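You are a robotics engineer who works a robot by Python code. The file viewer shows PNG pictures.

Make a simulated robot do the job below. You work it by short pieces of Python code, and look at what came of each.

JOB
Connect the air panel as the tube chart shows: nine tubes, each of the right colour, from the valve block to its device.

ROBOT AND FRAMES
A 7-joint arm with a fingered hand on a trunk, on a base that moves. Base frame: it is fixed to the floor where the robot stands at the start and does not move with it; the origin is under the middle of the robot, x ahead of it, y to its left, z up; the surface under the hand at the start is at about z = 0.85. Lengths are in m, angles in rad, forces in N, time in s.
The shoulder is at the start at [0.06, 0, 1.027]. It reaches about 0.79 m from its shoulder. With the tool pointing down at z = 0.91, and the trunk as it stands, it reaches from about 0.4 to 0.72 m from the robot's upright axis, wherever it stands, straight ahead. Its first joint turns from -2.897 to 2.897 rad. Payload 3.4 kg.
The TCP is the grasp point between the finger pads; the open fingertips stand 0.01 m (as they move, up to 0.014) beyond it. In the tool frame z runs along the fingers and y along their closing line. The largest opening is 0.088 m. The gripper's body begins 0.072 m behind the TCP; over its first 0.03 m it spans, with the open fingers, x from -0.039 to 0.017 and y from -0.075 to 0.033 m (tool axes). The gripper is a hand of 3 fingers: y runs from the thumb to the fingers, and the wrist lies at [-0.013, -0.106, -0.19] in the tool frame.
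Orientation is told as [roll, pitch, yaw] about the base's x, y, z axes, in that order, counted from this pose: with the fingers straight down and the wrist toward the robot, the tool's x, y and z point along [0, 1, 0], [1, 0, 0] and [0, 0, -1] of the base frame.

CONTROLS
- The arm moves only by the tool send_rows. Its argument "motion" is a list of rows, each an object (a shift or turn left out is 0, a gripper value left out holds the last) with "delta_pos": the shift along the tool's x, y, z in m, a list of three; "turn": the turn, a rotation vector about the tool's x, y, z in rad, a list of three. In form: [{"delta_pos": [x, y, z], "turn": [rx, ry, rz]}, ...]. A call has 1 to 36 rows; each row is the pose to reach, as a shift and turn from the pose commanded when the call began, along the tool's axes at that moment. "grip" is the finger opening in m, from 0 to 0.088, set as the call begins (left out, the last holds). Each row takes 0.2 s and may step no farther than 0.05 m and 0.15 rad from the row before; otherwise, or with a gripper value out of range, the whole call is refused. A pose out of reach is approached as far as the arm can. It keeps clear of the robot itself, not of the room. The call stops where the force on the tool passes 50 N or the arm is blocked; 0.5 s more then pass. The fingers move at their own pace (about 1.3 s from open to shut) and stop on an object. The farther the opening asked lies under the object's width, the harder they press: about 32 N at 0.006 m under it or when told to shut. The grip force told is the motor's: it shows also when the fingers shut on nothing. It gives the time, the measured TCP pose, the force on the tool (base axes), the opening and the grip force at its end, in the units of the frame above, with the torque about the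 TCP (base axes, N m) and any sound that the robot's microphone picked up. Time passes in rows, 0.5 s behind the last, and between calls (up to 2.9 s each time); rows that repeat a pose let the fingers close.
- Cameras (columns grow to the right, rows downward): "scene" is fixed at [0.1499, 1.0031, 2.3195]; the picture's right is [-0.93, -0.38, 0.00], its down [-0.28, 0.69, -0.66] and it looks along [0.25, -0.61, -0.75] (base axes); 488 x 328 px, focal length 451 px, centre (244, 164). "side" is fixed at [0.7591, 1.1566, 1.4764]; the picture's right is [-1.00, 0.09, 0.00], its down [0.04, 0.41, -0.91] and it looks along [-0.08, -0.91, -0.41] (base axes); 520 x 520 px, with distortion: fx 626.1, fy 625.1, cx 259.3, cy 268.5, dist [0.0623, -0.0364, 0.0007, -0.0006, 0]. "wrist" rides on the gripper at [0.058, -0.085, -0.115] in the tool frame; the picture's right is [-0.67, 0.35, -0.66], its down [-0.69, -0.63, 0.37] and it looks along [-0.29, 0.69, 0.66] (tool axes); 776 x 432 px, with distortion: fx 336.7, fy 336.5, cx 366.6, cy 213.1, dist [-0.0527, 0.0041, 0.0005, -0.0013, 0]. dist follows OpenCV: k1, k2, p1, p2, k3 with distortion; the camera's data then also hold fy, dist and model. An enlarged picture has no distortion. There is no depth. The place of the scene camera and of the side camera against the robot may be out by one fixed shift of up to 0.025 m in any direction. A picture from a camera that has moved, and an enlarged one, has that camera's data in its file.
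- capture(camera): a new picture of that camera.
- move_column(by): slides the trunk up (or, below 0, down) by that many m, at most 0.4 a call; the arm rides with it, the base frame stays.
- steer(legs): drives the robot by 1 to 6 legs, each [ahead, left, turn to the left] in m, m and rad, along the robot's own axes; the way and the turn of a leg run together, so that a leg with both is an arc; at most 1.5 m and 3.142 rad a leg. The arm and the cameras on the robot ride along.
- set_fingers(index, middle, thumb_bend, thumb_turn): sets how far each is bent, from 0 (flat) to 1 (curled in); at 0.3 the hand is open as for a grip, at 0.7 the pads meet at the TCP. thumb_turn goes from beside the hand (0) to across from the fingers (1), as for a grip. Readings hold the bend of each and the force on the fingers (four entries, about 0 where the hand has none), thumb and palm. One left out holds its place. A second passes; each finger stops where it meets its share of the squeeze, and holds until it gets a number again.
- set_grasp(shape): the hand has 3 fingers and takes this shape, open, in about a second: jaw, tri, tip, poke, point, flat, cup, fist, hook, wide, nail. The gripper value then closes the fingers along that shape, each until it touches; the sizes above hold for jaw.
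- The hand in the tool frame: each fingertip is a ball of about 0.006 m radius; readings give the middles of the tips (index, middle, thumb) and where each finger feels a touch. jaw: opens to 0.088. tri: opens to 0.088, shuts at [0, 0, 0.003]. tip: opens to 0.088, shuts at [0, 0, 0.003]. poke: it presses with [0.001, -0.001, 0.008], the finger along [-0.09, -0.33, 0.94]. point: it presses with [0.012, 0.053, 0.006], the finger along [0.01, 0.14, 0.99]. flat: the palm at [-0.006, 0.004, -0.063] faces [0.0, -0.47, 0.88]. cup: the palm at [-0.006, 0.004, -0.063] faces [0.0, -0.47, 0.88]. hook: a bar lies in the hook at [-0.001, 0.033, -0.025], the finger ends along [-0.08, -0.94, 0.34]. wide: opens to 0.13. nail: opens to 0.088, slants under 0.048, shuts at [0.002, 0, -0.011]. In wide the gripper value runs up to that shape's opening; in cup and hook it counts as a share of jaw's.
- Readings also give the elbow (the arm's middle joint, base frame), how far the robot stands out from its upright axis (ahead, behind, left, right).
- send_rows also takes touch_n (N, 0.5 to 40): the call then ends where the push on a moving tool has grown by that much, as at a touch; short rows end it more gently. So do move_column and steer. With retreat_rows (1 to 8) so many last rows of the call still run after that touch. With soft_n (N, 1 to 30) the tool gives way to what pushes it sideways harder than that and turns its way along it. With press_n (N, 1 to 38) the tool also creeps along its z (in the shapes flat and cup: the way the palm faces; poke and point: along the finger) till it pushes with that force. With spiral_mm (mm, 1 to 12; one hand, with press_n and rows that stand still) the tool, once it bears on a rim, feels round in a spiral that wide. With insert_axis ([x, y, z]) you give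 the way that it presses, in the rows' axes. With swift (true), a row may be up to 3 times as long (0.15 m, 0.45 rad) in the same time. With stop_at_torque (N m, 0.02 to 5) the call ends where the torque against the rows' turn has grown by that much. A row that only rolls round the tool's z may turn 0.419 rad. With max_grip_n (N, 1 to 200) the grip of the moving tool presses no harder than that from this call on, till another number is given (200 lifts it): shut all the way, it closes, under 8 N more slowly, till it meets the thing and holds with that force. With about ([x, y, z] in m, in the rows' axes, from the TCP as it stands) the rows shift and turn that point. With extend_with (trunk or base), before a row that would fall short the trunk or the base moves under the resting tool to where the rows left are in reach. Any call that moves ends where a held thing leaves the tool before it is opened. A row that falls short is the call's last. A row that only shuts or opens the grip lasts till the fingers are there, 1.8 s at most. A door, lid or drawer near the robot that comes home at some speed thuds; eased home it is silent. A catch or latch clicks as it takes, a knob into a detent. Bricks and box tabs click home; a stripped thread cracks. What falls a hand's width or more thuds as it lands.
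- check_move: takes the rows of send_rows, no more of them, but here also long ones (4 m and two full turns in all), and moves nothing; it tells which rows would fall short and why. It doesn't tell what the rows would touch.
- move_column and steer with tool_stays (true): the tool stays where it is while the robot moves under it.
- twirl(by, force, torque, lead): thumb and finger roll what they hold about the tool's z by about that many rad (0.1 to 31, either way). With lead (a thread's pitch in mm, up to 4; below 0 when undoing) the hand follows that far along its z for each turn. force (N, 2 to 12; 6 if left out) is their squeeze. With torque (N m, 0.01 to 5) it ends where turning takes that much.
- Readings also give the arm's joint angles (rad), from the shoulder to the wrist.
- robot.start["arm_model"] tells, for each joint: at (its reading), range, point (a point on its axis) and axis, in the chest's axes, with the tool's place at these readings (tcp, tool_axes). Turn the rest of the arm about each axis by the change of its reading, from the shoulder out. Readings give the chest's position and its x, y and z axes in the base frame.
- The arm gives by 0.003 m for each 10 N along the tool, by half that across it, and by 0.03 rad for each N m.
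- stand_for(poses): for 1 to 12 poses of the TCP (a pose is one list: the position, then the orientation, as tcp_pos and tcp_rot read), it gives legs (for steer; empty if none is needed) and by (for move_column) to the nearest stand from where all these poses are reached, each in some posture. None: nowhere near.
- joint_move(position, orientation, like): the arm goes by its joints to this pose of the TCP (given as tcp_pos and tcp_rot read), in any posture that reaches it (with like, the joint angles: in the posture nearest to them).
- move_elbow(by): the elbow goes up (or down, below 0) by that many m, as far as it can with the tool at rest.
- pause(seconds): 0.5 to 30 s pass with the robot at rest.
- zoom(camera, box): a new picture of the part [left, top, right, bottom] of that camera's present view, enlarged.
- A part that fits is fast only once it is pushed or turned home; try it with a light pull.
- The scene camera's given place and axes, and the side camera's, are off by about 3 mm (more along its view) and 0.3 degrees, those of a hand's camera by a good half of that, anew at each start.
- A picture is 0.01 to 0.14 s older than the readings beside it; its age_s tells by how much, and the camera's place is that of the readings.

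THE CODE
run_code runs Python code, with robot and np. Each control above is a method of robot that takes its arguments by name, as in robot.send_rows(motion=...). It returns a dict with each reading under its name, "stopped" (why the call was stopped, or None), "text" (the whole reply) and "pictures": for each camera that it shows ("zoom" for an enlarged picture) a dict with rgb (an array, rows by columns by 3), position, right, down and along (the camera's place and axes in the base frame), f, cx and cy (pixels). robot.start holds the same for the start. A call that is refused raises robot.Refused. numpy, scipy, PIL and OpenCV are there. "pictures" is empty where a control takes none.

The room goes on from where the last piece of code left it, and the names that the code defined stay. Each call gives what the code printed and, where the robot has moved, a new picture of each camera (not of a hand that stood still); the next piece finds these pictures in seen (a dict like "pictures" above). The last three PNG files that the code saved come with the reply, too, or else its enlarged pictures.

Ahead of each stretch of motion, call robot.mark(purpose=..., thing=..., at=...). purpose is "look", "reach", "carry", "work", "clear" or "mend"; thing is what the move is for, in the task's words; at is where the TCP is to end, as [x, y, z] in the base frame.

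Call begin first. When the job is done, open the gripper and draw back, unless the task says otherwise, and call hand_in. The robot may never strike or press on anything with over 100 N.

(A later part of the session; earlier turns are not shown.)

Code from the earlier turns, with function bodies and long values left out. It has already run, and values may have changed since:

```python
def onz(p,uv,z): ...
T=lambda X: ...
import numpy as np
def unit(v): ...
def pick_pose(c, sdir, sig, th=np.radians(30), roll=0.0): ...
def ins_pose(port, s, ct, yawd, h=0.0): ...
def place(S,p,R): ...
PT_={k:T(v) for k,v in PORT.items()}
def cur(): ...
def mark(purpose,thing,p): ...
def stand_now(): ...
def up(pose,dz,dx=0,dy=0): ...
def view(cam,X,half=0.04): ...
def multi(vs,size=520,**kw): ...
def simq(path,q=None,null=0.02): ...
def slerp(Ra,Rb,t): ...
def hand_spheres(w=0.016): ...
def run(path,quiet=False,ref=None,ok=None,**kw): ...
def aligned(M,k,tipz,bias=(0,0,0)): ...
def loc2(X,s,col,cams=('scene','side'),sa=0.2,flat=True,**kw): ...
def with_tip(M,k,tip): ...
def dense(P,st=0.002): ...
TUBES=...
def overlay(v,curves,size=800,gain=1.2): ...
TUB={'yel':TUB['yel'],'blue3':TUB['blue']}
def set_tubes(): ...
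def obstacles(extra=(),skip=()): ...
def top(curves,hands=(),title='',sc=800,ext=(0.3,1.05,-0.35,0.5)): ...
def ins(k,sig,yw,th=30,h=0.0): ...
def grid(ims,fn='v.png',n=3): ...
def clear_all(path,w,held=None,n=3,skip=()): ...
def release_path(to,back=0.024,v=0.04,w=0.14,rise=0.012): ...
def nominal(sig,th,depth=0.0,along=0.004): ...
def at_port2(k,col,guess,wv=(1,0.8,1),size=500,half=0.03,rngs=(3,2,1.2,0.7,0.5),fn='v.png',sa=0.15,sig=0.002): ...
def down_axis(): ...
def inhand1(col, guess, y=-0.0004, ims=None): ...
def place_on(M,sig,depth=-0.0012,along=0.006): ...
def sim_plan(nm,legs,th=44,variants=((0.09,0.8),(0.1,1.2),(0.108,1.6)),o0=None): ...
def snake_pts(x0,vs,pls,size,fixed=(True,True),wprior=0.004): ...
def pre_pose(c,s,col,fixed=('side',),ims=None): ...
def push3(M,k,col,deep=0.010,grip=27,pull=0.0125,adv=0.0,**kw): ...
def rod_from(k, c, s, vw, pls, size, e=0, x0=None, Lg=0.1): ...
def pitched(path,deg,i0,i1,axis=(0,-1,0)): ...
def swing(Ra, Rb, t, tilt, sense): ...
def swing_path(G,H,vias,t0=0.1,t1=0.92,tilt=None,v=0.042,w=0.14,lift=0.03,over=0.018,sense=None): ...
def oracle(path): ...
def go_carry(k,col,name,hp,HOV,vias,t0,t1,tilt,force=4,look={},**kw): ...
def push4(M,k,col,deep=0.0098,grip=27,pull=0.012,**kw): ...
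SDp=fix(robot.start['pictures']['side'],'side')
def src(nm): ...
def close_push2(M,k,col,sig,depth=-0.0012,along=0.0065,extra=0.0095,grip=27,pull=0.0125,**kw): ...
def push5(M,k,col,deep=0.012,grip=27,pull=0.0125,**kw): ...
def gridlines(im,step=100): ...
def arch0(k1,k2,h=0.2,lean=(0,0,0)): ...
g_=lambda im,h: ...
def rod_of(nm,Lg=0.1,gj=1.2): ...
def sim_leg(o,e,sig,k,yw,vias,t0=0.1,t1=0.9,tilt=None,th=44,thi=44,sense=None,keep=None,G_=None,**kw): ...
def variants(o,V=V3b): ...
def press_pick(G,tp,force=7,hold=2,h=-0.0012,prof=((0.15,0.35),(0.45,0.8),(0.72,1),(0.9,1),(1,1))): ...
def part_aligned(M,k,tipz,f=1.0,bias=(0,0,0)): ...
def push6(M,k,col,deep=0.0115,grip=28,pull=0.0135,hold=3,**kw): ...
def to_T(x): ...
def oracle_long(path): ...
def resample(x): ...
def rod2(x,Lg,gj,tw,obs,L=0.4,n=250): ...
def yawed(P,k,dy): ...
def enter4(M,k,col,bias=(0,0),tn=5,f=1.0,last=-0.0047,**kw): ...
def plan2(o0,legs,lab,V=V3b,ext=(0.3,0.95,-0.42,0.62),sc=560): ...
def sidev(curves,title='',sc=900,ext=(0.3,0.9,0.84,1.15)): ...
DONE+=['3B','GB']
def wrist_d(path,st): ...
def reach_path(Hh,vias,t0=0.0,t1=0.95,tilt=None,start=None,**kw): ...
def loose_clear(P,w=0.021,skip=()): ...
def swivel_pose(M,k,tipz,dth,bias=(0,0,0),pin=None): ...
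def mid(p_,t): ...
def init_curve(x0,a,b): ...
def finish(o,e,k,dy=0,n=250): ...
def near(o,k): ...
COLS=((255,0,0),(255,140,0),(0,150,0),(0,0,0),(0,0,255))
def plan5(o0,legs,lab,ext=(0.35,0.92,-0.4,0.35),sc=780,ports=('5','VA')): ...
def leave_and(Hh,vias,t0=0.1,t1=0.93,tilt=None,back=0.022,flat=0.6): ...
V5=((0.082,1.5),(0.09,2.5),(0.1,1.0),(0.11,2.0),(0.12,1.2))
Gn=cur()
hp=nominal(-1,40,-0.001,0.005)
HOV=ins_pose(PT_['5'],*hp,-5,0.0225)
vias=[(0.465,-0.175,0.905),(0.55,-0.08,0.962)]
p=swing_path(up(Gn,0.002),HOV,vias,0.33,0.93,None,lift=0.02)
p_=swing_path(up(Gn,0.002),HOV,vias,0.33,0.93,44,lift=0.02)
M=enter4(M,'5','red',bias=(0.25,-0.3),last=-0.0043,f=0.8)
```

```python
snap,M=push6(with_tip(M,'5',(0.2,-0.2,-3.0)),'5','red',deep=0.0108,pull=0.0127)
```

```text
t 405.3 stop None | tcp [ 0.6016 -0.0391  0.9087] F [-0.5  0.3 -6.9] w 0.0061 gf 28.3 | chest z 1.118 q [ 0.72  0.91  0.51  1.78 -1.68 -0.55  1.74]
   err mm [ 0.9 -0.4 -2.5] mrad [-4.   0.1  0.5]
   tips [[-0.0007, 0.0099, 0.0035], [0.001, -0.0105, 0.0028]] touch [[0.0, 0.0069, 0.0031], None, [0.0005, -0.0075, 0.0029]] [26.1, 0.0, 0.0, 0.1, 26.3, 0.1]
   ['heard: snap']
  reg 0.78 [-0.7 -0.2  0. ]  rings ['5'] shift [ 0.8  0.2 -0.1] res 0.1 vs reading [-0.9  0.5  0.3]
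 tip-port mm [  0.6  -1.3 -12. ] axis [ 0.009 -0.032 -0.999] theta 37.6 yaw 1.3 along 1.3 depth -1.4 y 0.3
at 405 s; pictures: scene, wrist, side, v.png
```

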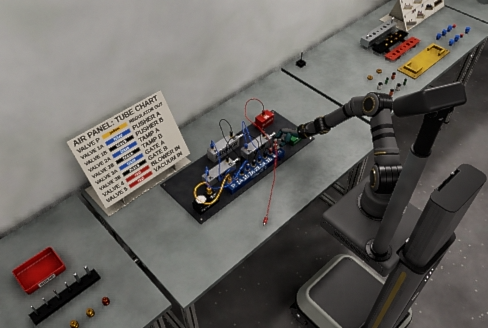

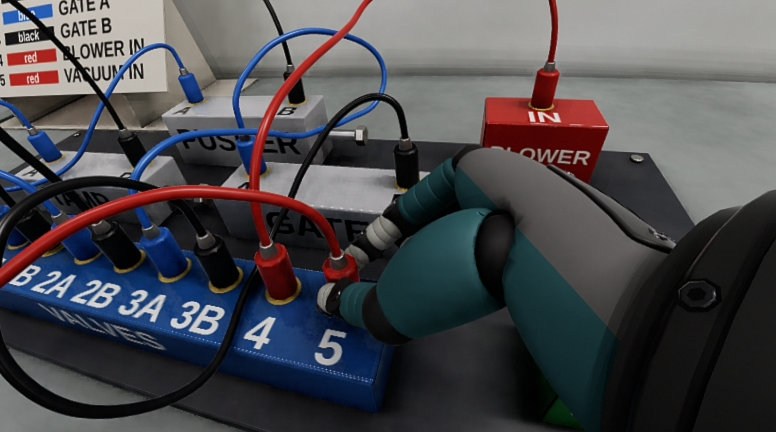

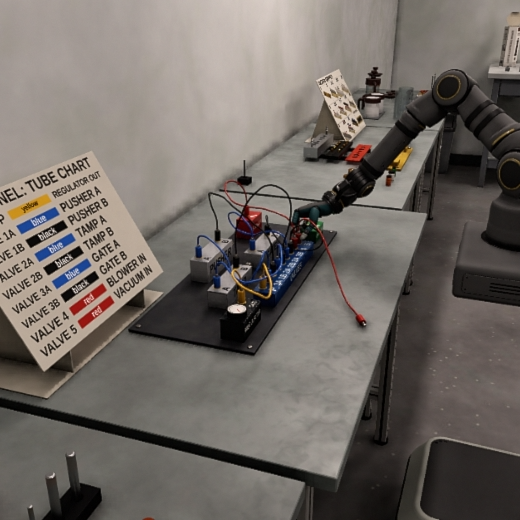

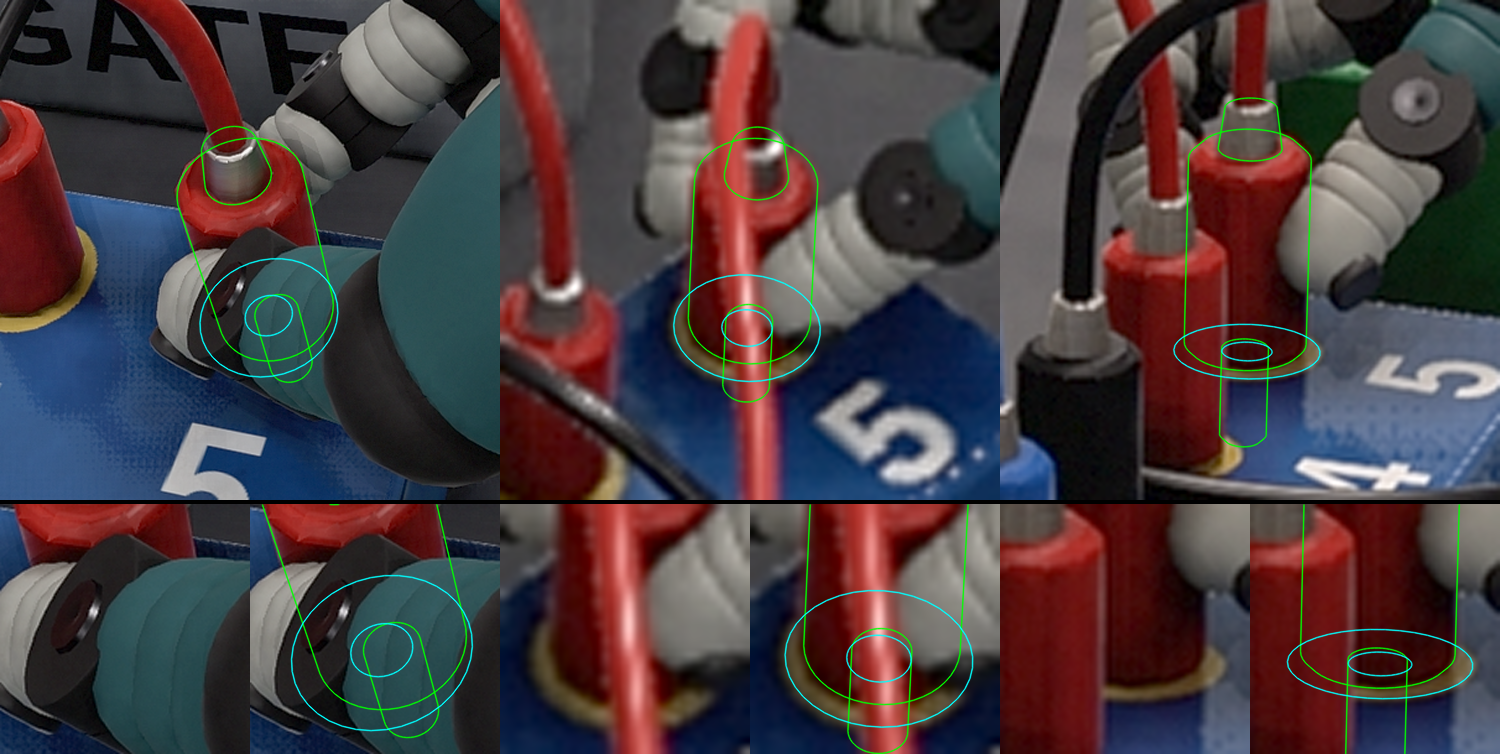

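```python
DONE.append('5')
X_=T(onz(SDp,(360,320),0.8585)); print(X_)
cL,sL,vs=loc2(X_[:2],unit(np.array([-0.55,0.83,0])),'red')
vw=[view('scene',[0.50,0.10,0.9],0.19),view('side',[0.49,0.10,0.9],0.17)]
grid([gridlines(overlay(v,[],800,gain=1.4)) for v in vw],n=2); grid(multi(vs,300,plugs=[(cL,sL)],gain=1.4),fn='w.png',n=2)
```

```text
[0.384  0.2465 0.8585]
plug [0.383 0.245 0.858] [-0.4975  0.8675  0.0026]
at 405 s; pictures: v.png, w.png
```

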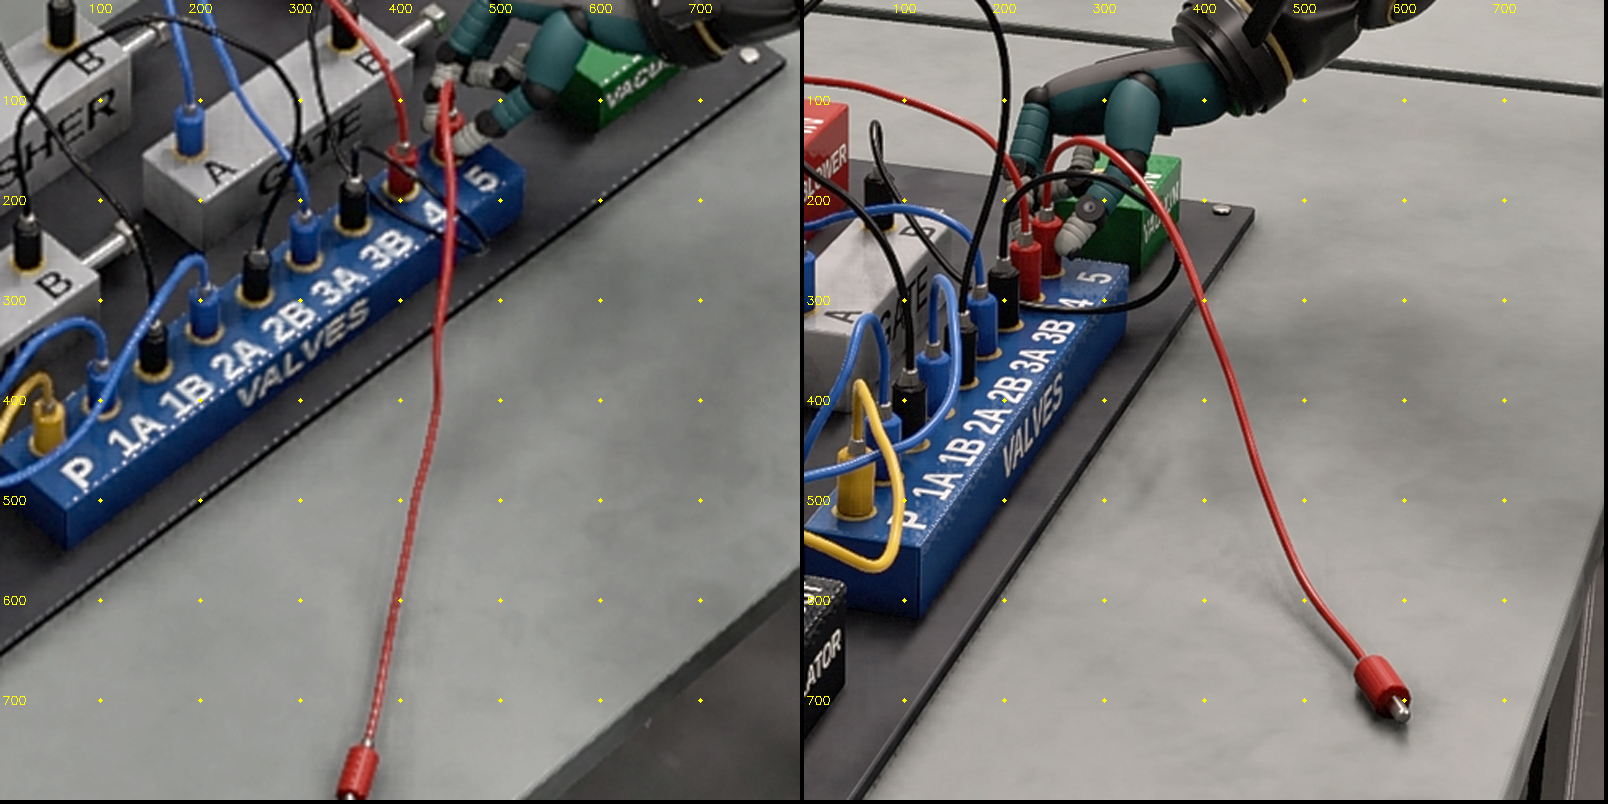

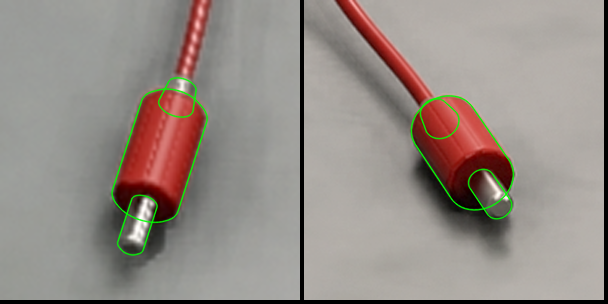

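```python
pls=[[(452,115),(449,85),(446,80),(446,120),(450,180),(449,240),(440,310),(436,400),(418,490),(400,590),(383,680),(370,738)],
     [(247,207),(248,175),(258,150),(280,141),(315,152),(350,188),(380,245),(405,320),(430,395),(455,475),(480,545),(510,600),(555,655)]]
oR=rod_from('5',cL,sL,vw,pls,800,e=0,Lg=0.1); xR=oR.x.copy(); TUB['red2']=xR; set_tubes(); print(xR[::3].round(3)); oR.obs=obstacles(skip=('red2',))
print('gap to coil',np.linalg.norm(TUBES['red2'][:,None]-TUBES['blk2'][None],axis=2).min())
p,R=cur(); st=stand_now()
G=pick_pose(cL,sL,1,np.radians(45),0.015); PRE=(G[0]-G[1][:,2]*0.02+[0,0,0.017],G[1])
path1=leave_and(PRE,[(0.575,-0.08,0.96),(0.48,-0.02,0.985),(0.41,0.13,0.955),(0.398,0.205,0.915)],0.1,0.9,None,back=0.026)
print(len(path1),clear_all(path1[2:],0.021),clear_all(path1[5:],0.021),wrist_d(path1,st).min(),oracle(path1+[G])); ims=[]
for yw,vias,t0,t1 in ((110,[(0.41,0.1,0.94),(0.47,-0.11,0.975),(0.57,-0.18,0.98)],0.2,0.88),(110,[(0.42,0.13,0.97),(0.51,-0.08,1.0),(0.58,-0.165,0.985)],0.1,0.85),(110,[(0.39,0.1,0.93),(0.42,-0.13,0.96),(0.55,-0.21,0.975)],0.25,0.9)):
    H=ins('VA',1,yw,42,0.02); p3=swing_path(G,H,vias,t0,t1,None); print(yw,len(p3),wrist_d(p3,st).min().round(3),oracle_long(path1+[G]+p3+[up(H,-0.035)]),clear_all(p3[2:]+[up(H,-0.028)],0.009,skip=('red2',)))
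    cs=[]
    for q,col in zip(variants(oR,V5),COLS):
        keep=[]; q.carry(0,[G]+p3+[up(H,-0.02)],settle=160,keep=keep); cs.append((q.x,col))
        gap=min((np.linalg.norm(dense(x_[3:-1],0.005)[:,None]-place(hand_spheres(0.009),*P)[None,:,:3],axis=2)-hand_spheres(0.009)[None,:,3]).min() for x_,P in zip(keep,p3))
        print('   mid',q.x[14].round(2),'tw',round(np.degrees(q.th)),'gap hand',round(gap*1e3))
        if col==COLS[2]: cs=[(x_,(190,230,190)) for x_ in keep[::3]]+cs
    ims.append(top(cs,[H],'',sc=800,ext=(0.32,0.9,-0.4,0.3)))
grid(ims,n=3)
```

```text
length 0.4
[[ 0.376  0.256  0.858]
 [ 0.41   0.203  0.857]
 [ 0.436  0.166  0.865]
 [ 0.459  0.131  0.885]
 [ 0.48   0.1    0.911]
 [ 0.502  0.074  0.942]
 [ 0.526  0.044  0.967]
 [ 0.559  0.013  0.976]
 [ 0.588 -0.019  0.964]
 [ 0.601 -0.037  0.925]]
gap to coil 0.006639881480807748
15 ([('plug5', 12, 'tip', 0), ('valve', 26, 'tip', 0), ('table', 32, 'tip', 12)], ('tube', 'red2', 17.9, 'tip', 0)) ([('table', 32, 'tip', 9), ('plug5', 80, 'tip', 0), ('plug4', 85, 'tip', 0)], ('tube', 'red2', 26.6, 'tip', 9)) 0.2798292789942727 every row is in reach
110 21 0.291 every row is in reach ([('vac', 3, 'tip', 19), ('plate', 42, 'tip', 19), ('table', 47, 'tip', 19)], ('tube', 'blk2', 67.7, 'middle', 5))
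   mid [ 0.7  -0.17  0.9 ] tw 45 gap hand 19
   mid [ 0.7  -0.18  0.92] tw 42 gap hand 17
   mid [ 0.68 -0.12  1.06] tw 170 gap hand 16
   mid [ 0.7  -0.16  1.02] tw 113 gap hand 14
   mid [ 0.6  -0.1   1.09] tw 179 gap hand 14
110 20 0.293 every row is in reach ([('vac', 3, 'tip', 18), ('plate', 42, 'tip', 18), ('table', 47, 'tip', 18)], ('tube', 'blk2', 57.0, 'tip', 8))
   mid [ 0.7  -0.17  0.9 ] tw 45 gap hand 10
   mid [ 0.7  -0.18  0.92] tw 42 gap hand 16
   mid [ 0.68 -0.12  1.06] tw 170 gap hand 15
   mid [ 0.7  -0.16  1.02] tw 113 gap hand 14
   mid [ 0.6  -0.1   1.09] tw 179 gap hand 14
110 22 0.279 every row is in reach ([('vac', 3, 'tip', 20), ('plate', 42, 'tip', 20), ('table', 47, 'tip', 20)], ('tube', 'blk2', 81.0, 'palm', 2))
   mid [ 0.5  -0.04  0.9 ] tw 57 gap hand 2
   mid [ 0.7  -0.18  0.92] tw 42 gap hand 18
   mid [ 0.68 -0.12  1.06] tw 170 gap hand 17
   mid [ 0.7  -0.16  1.02] tw 113 gap hand 14
   mid [ 0.6  -0.1   1.09] tw 179 gap hand 15
at 405 s; pictures: scene, wrist, side, v.png
```

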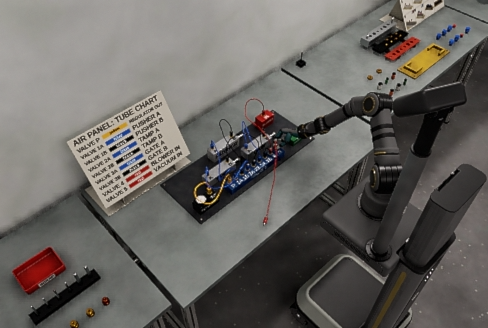

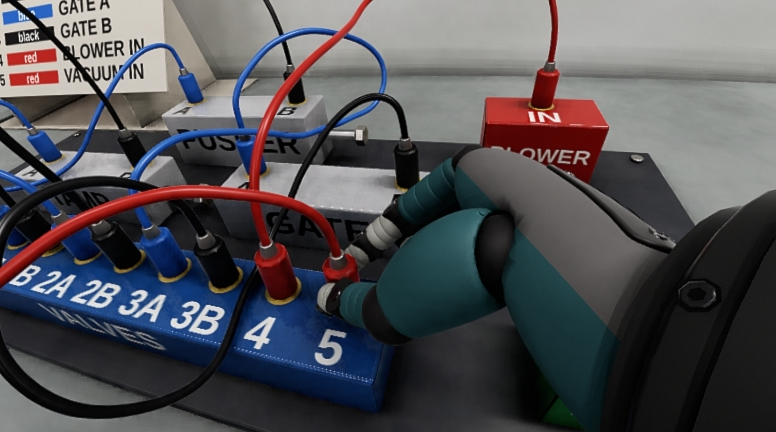

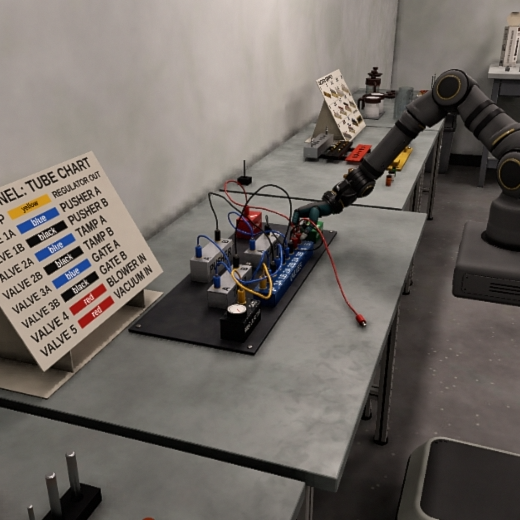

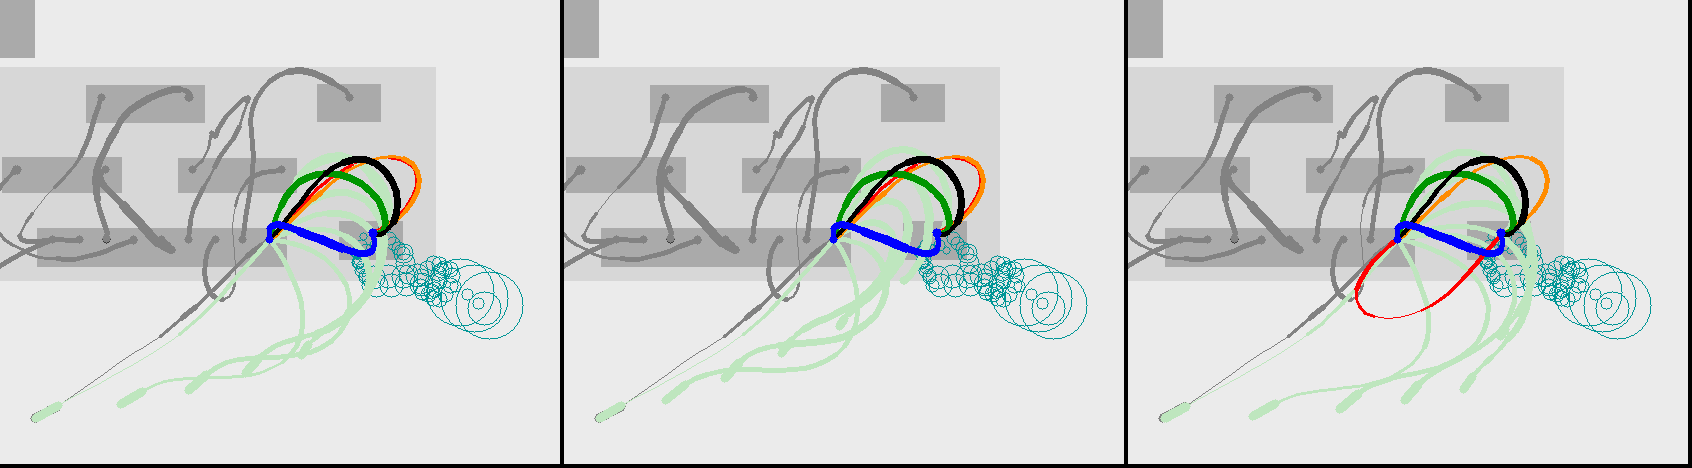

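```python
import inspect
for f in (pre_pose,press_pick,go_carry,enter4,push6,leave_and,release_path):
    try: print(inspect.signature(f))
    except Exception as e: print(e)
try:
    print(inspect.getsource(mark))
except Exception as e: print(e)
print(cur()[0], G[0], PRE[0], len(path1))
mark('reach','free end of the red tube from valve port 5',G[0]); run(path1,grip=0.021)
ims=[]; tp,c2,s2=pre_pose(cL,sL,'red',fixed=('side',),ims=ims); grid(ims,n=2)
print(tp,c2,s2)
```

```text
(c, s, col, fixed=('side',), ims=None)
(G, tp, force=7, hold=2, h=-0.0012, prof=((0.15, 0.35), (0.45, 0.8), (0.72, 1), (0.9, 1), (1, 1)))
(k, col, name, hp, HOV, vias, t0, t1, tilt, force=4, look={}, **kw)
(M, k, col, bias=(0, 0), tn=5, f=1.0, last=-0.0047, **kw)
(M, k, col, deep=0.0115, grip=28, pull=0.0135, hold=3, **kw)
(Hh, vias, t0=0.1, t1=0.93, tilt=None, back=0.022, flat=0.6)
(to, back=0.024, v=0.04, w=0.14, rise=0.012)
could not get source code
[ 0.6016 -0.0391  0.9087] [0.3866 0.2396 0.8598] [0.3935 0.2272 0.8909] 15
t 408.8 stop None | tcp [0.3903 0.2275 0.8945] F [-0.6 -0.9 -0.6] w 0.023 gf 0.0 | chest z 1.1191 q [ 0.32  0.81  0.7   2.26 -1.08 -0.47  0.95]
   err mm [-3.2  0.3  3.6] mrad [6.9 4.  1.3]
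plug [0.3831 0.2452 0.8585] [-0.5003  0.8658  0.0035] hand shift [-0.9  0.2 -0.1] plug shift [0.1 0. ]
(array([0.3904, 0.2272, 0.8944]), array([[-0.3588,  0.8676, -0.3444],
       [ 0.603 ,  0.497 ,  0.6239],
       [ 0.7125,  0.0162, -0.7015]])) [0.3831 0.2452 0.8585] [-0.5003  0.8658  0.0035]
at 409 s; pictures: scene, wrist, side, v.png
```

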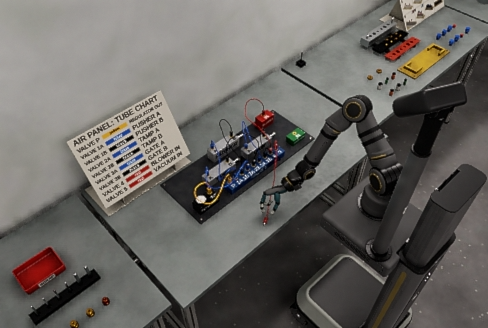

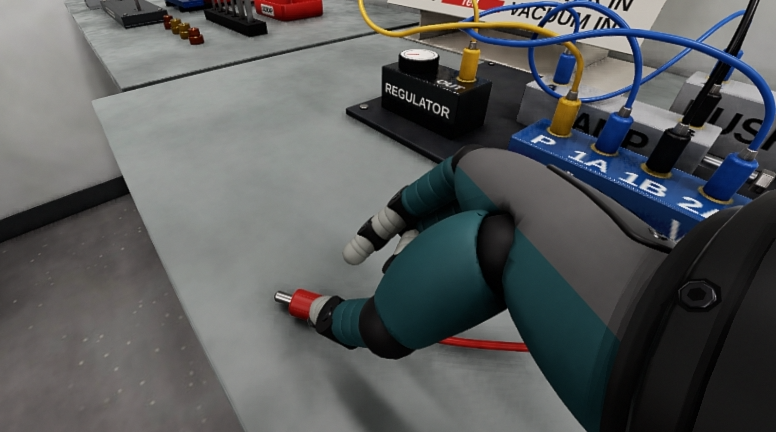

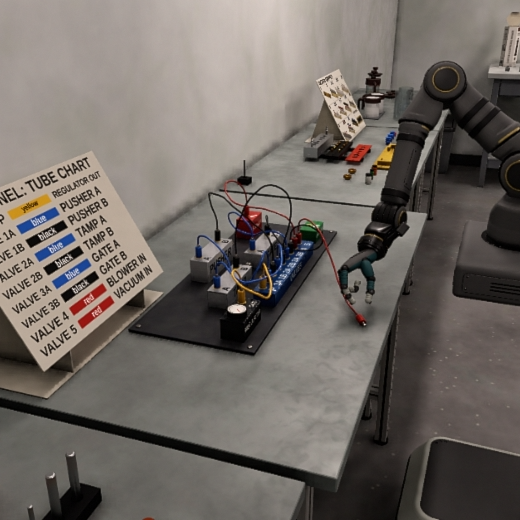

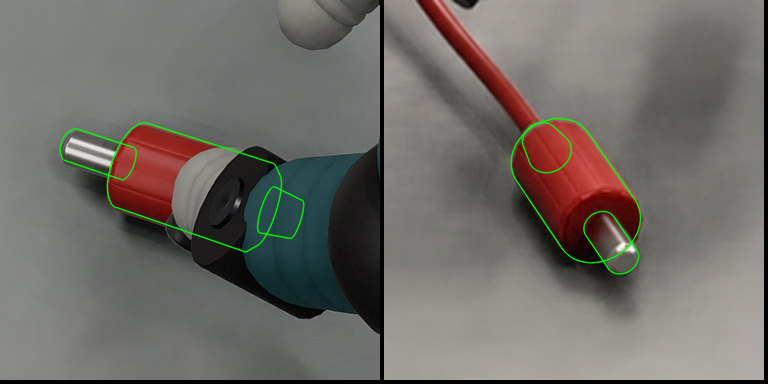

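```python
G=pick_pose(c2,s2,1,np.radians(45),0.015); press_pick(G,tp)
ims=[]; res=inhand1('red',nominal(1,45,0,0.006),ims=ims); print(res); grid(ims,n=2)
```

```text
t 410.4 stop None | tcp [0.3879 0.2398 0.86  ] F [ 0.8 -1.3  4.1] w 0.0233 gf 5.7 | chest z 1.1192 q [ 0.2   0.92  0.61  2.19 -0.96 -0.5   0.81]
   err mm [ 1.2 -0.   0.9] mrad [-9.3  0.4 -0.2]
   tips [[-0.0004, 0.017, 0.0032], [0.0009, -0.0171, 0.0023]] touch [[-0.0049, 0.0167, 0.0084], None, [-0.003, -0.0177, 0.0091]] [0.4, 0.0, 0.1, 0.0, 3.8, 0.1]
t 411.4 stop None | tcp [0.3881 0.2399 0.859 ] F [0.3 0.3 2.5] w 0.018 gf 6.0 | chest z 1.1191 q [ 0.2   0.92  0.61  2.19 -0.95 -0.51  0.8 ]
   err mm [ 0.2  0.1 -0. ] mrad [0. 0. 0.]
   tips [[-0.0008, 0.0116, 0.0034], [0.0012, -0.0132, 0.0024]] touch [[-0.0008, 0.0087, 0.0048], None, [0.0004, -0.0099, 0.005]] [3.0, 0.0, 0.0, 0.1, 2.9, 0.0]
in hand: theta 44.8 yaw -1.4 along 5.1 depth -1.3 raw y 1.0 rawdepth 0.1
(array([ 0.709 , -0.0244,  0.7048]), array([0.0048, 0.    , 0.0056]))
at 411 s; pictures: scene, wrist, side, v.png
```

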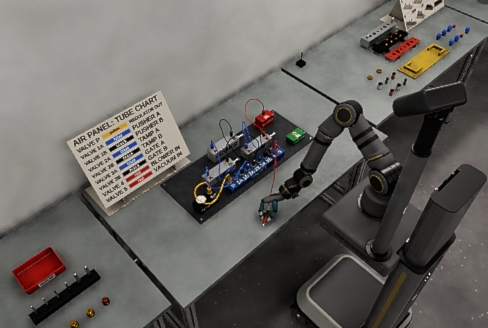

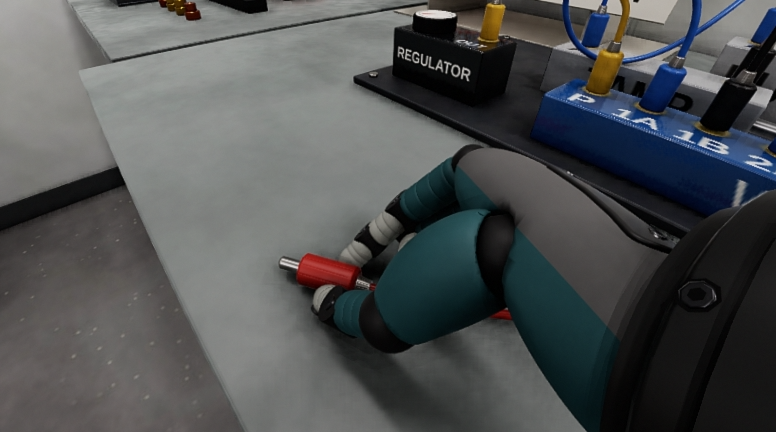

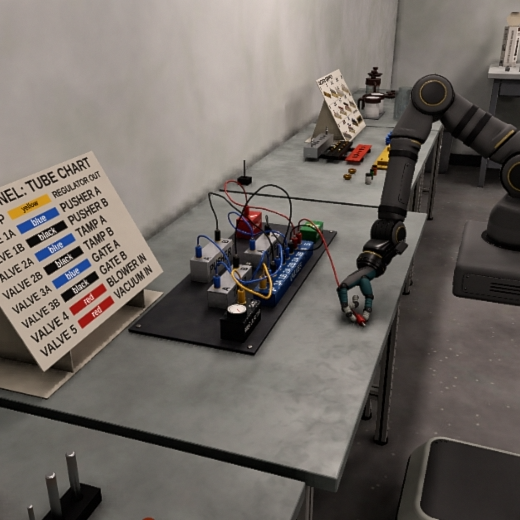

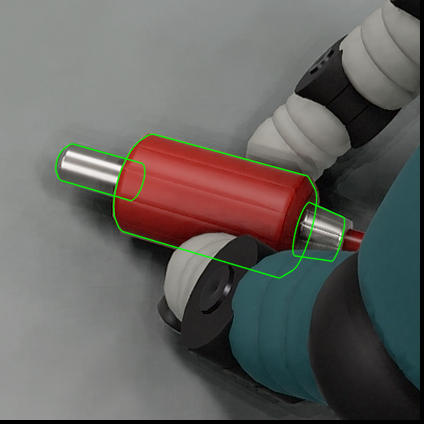

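```python
hp=nominal(1,41,-0.0005,0.005); HOV=ins_pose(PT_['VA'],*hp,110,0.0215)
M=go_carry('VA','red','red2',hp,HOV,[(0.41,0.1,0.94),(0.47,-0.11,0.975),(0.57,-0.18,0.98)],0.2,0.88,None,force=5.0)
```

```text
22 ([('vac', 10, 'tip', 18), ('plate', 49, 'tip', 18), ('table', 54, 'tip', 18)], ('tube', 'blk2', 67.9, 'middle', 5)) every row is in reach
t 416.4 stop None | tcp [ 0.6105 -0.1666  0.933 ] F [-0.4 -0.5 -0.3] w 0.0122 gf 2.6 | chest z 1.1196 q [ 0.84  1.03  0.49  1.31 -2.47 -1.12 -0.02]
   err mm [ 3.5 -0.2 -3.6] mrad [8.7 2.3 2.9]
   tips [[-0.0006, 0.0122, 0.0031], [0.0011, -0.0118, 0.0023]] touch [[0.0001, 0.0083, 0.003], None, [0.0016, -0.007, 0.0024]] [2.9, 0.0, 0.0, 0.0, 2.9, 0.0]
   sense -0.3
  rings ['VA'] shift [ 1.2 -0.7  1.1] res 0.1 vs reading [0.4 0.5 0.7]
 tip-port mm [8.7 2.2 6.9] axis [ 0.157  0.048 -0.986] theta 50.2 yaw -0.9 along 5.3 depth -0.5 y -0.0
at 417 s; pictures: scene, wrist, side, v.png
```

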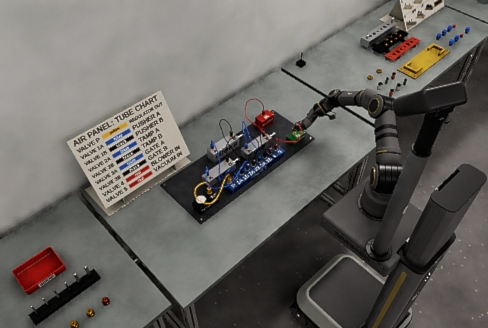

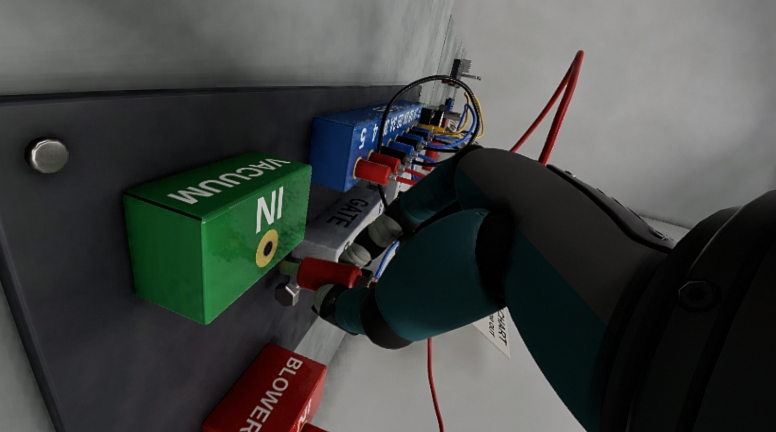

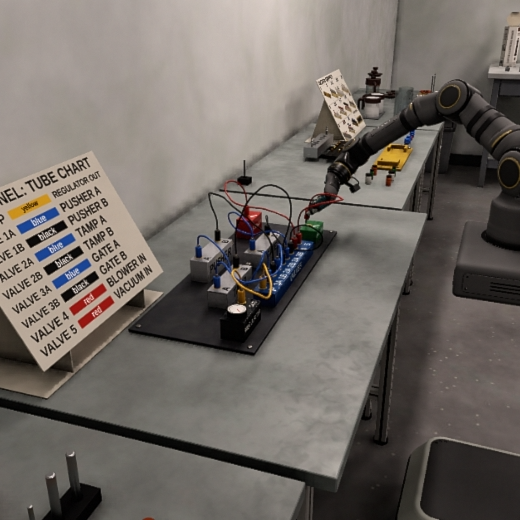

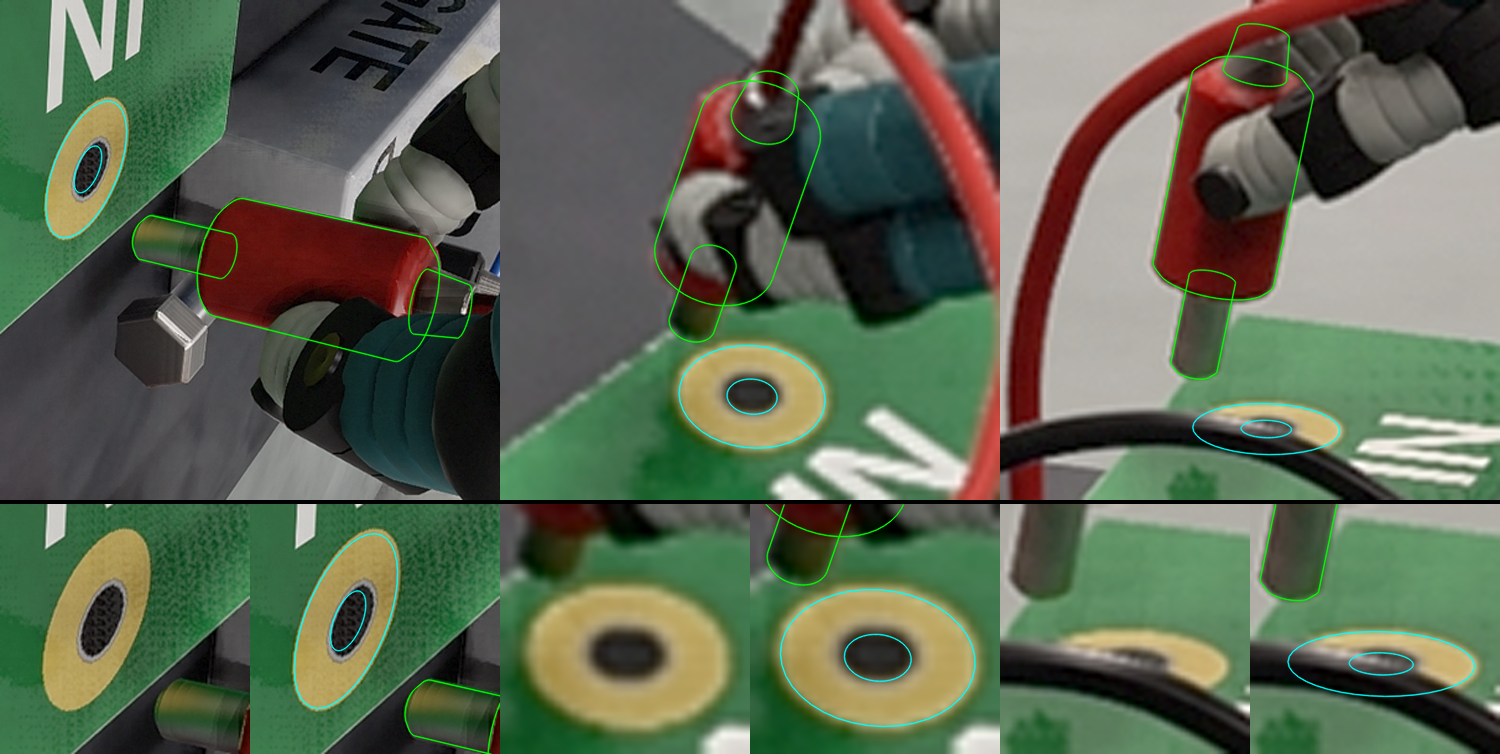

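```python
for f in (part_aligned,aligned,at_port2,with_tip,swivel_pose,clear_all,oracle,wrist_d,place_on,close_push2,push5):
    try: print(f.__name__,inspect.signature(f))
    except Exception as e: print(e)
A=part_aligned(M,'VA',0.0045,0.75); A2=aligned(M,'VA',-0.012)
print(A, A2)
print(oracle([A,A2]))
print(wrist_d(A2))
```

```text
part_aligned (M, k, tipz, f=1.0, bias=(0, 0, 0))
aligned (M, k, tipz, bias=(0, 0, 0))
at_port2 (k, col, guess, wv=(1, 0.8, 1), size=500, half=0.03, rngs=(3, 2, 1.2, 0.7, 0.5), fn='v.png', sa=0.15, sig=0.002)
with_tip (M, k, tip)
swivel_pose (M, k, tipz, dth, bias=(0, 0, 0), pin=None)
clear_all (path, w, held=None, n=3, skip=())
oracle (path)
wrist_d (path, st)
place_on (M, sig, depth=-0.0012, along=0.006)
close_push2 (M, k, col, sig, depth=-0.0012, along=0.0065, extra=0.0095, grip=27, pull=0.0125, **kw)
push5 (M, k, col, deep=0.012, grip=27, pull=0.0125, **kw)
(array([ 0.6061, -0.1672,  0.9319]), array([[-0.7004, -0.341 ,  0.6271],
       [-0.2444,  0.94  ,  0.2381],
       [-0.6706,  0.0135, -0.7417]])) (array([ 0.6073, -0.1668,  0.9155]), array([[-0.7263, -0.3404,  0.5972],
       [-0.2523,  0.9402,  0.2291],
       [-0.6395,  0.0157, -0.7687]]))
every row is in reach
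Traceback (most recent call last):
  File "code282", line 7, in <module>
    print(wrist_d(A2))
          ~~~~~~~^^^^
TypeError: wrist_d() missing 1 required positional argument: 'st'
at 417 s; pictures: scene, wrist, side
```

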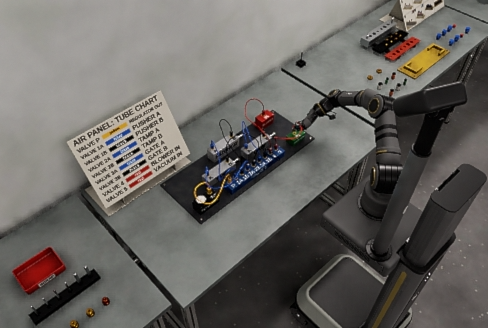

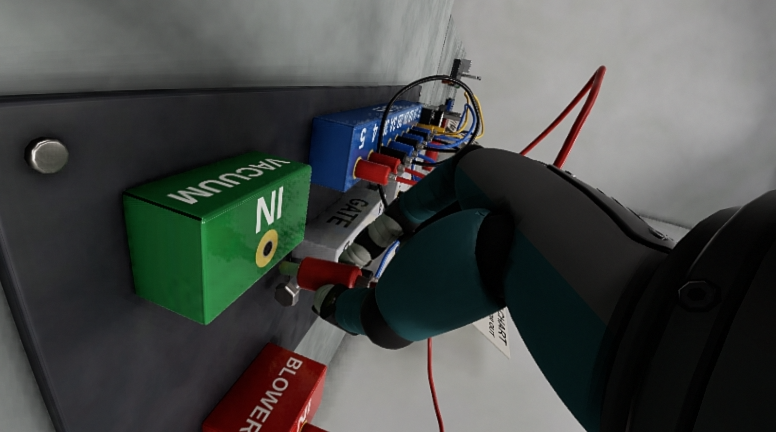

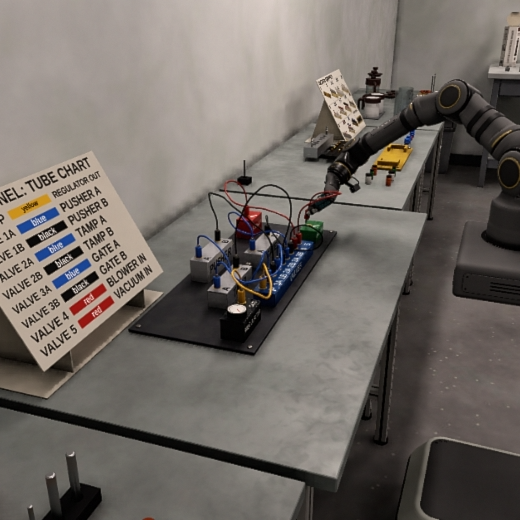

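```python
print(M.keys() if hasattr(M,'keys') else type(M))
M=at_port2('VA','red',nominal(1,51,-0.0005,0.0053))
```

```text
<class 'tuple'>
  rings ['VA'] shift [ 1.3 -0.7  1. ] res 0.1 vs reading [0.5 0.5 0.9]
 tip-port mm [8.7 1.9 7.1] axis [ 0.158  0.04  -0.987] theta 50.1 yaw -1.3 along 5.3 depth -0.5 y -0.2
at 417 s; pictures: v.png
```

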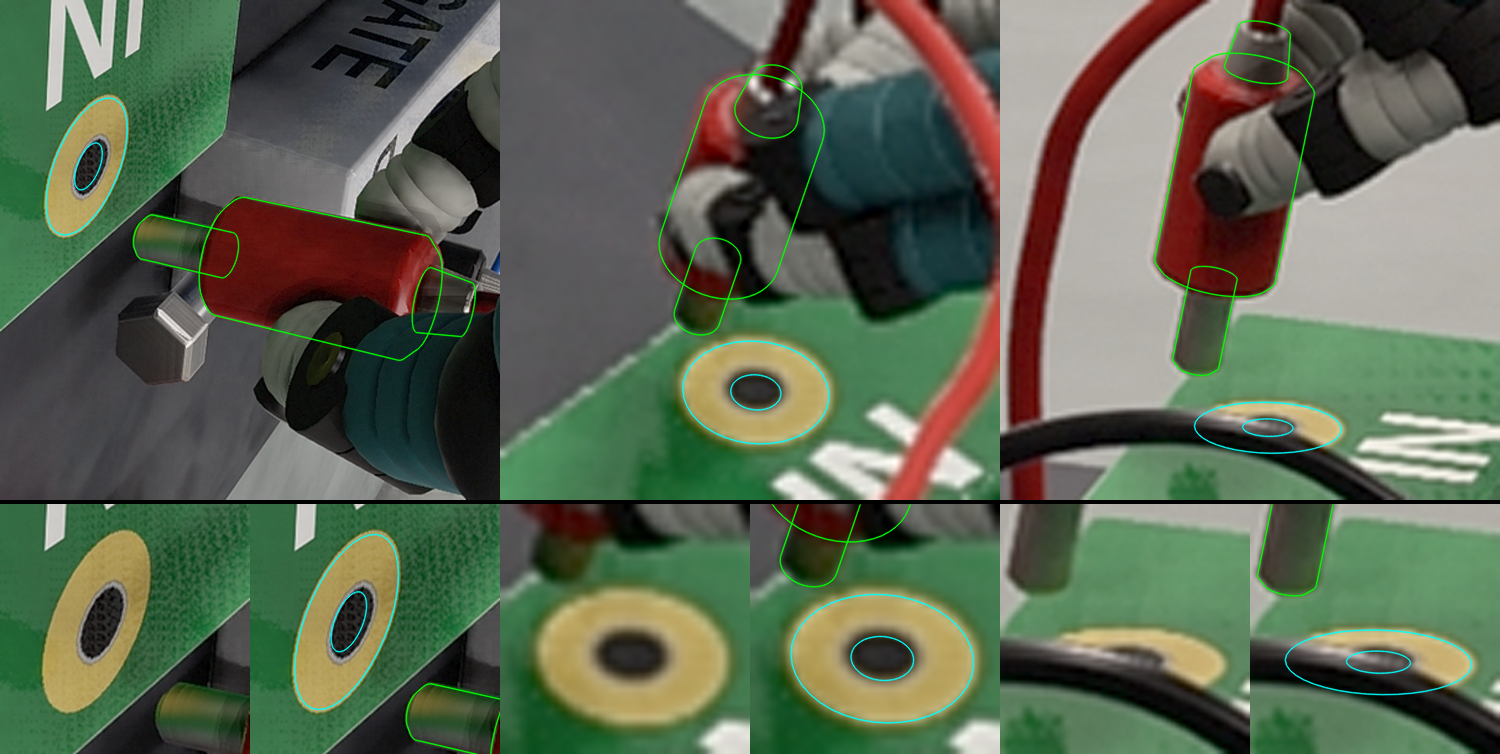

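```python
mark('work','red tube into VACUUM IN',aligned(M,'VA',-0.012)[0])
A=part_aligned(M,'VA',0.0045,0.8)
c0=cur()
mid=((c0[0]+A[0])/2+np.array([0,0,0.0008]), slerp(c0[1],A[1],0.5))
run([mid,A])
M=at_port2('VA','red',nominal(1,51,-0.0005,0.0053))
```

```text
t 418.7 stop None | tcp [ 0.6051 -0.166   0.9315] F [ 1.   0.7 -0.5] w 0.0122 gf 2.6 | chest z 1.1196 q [ 0.78  1.01  0.43  1.26 -2.52 -1.17  0.13]
   err mm [-1.2  1.  -0.4] mrad [-3.7 -6.   4.1]
  rings ['VA'] shift [ 1.7 -0.4  0.6] res 0.1 vs reading [ 1.  -0.4  0.4]
 tip-port mm [0.4 0.1 4.7] axis [ 0.056 -0.017 -0.998] theta 50.7 yaw -2.8 along 5.1 depth -0.6 y -0.0
at 419 s; pictures: scene, wrist, side, v.png
```

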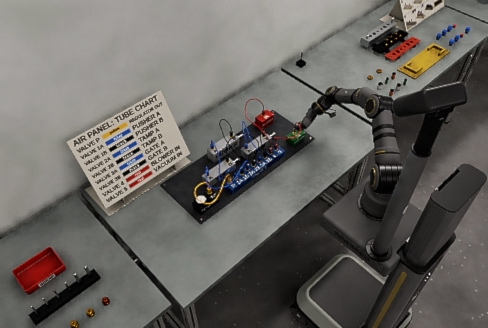

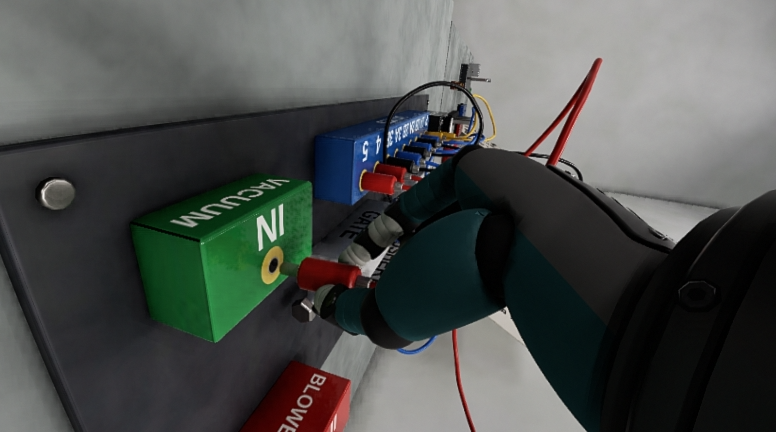

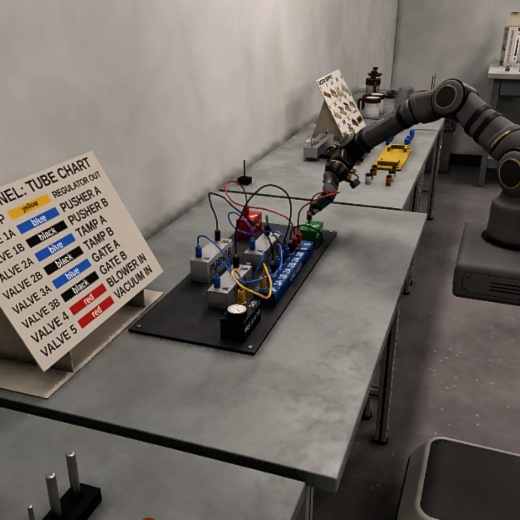

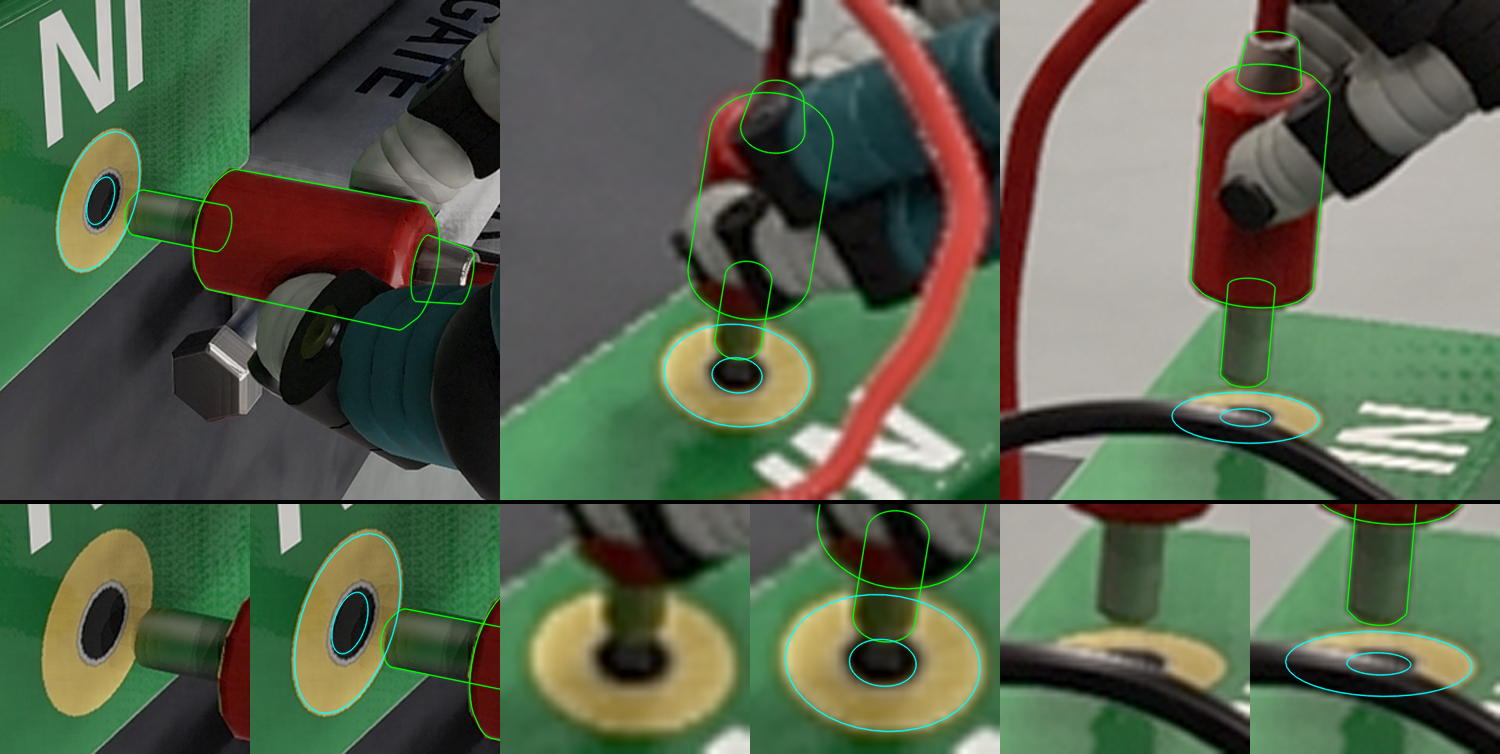

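```python
M=enter4(M,'VA','red',last=-0.0045,f=0.7)
```

```text
t 419.9 stop None | tcp [ 0.6044 -0.1662  0.9228] F [-1.1  0.   2.2] w 0.0121 gf 3.2 | chest z 1.1197 q [ 0.75  1.04  0.41  1.22 -2.52 -1.2   0.17]
   err mm [-2.5  0.6 -0. ] mrad [1.  3.5 1. ]
   tips [[-0.0006, 0.0122, 0.0031], [0.0, -0.0126, 0.002]] touch [[0.0001, 0.0075, 0.0032], None, [0.0006, -0.0075, 0.0016]] [2.7, 0.1, 0.0, 0.1, 2.7, 0.1]
  rings ['VA'] shift [ 2.4 -0.9  0.8] res 0.2 vs reading [1.  0.2 0.8]
 tip-port mm [ 0.1  0.1 -2.4] axis [ 0.065 -0.    -0.998] theta 53.5 yaw -3.6 along 3.8 depth -0.6 y -1.0
at 420 s; pictures: scene, wrist, side, v.png
```

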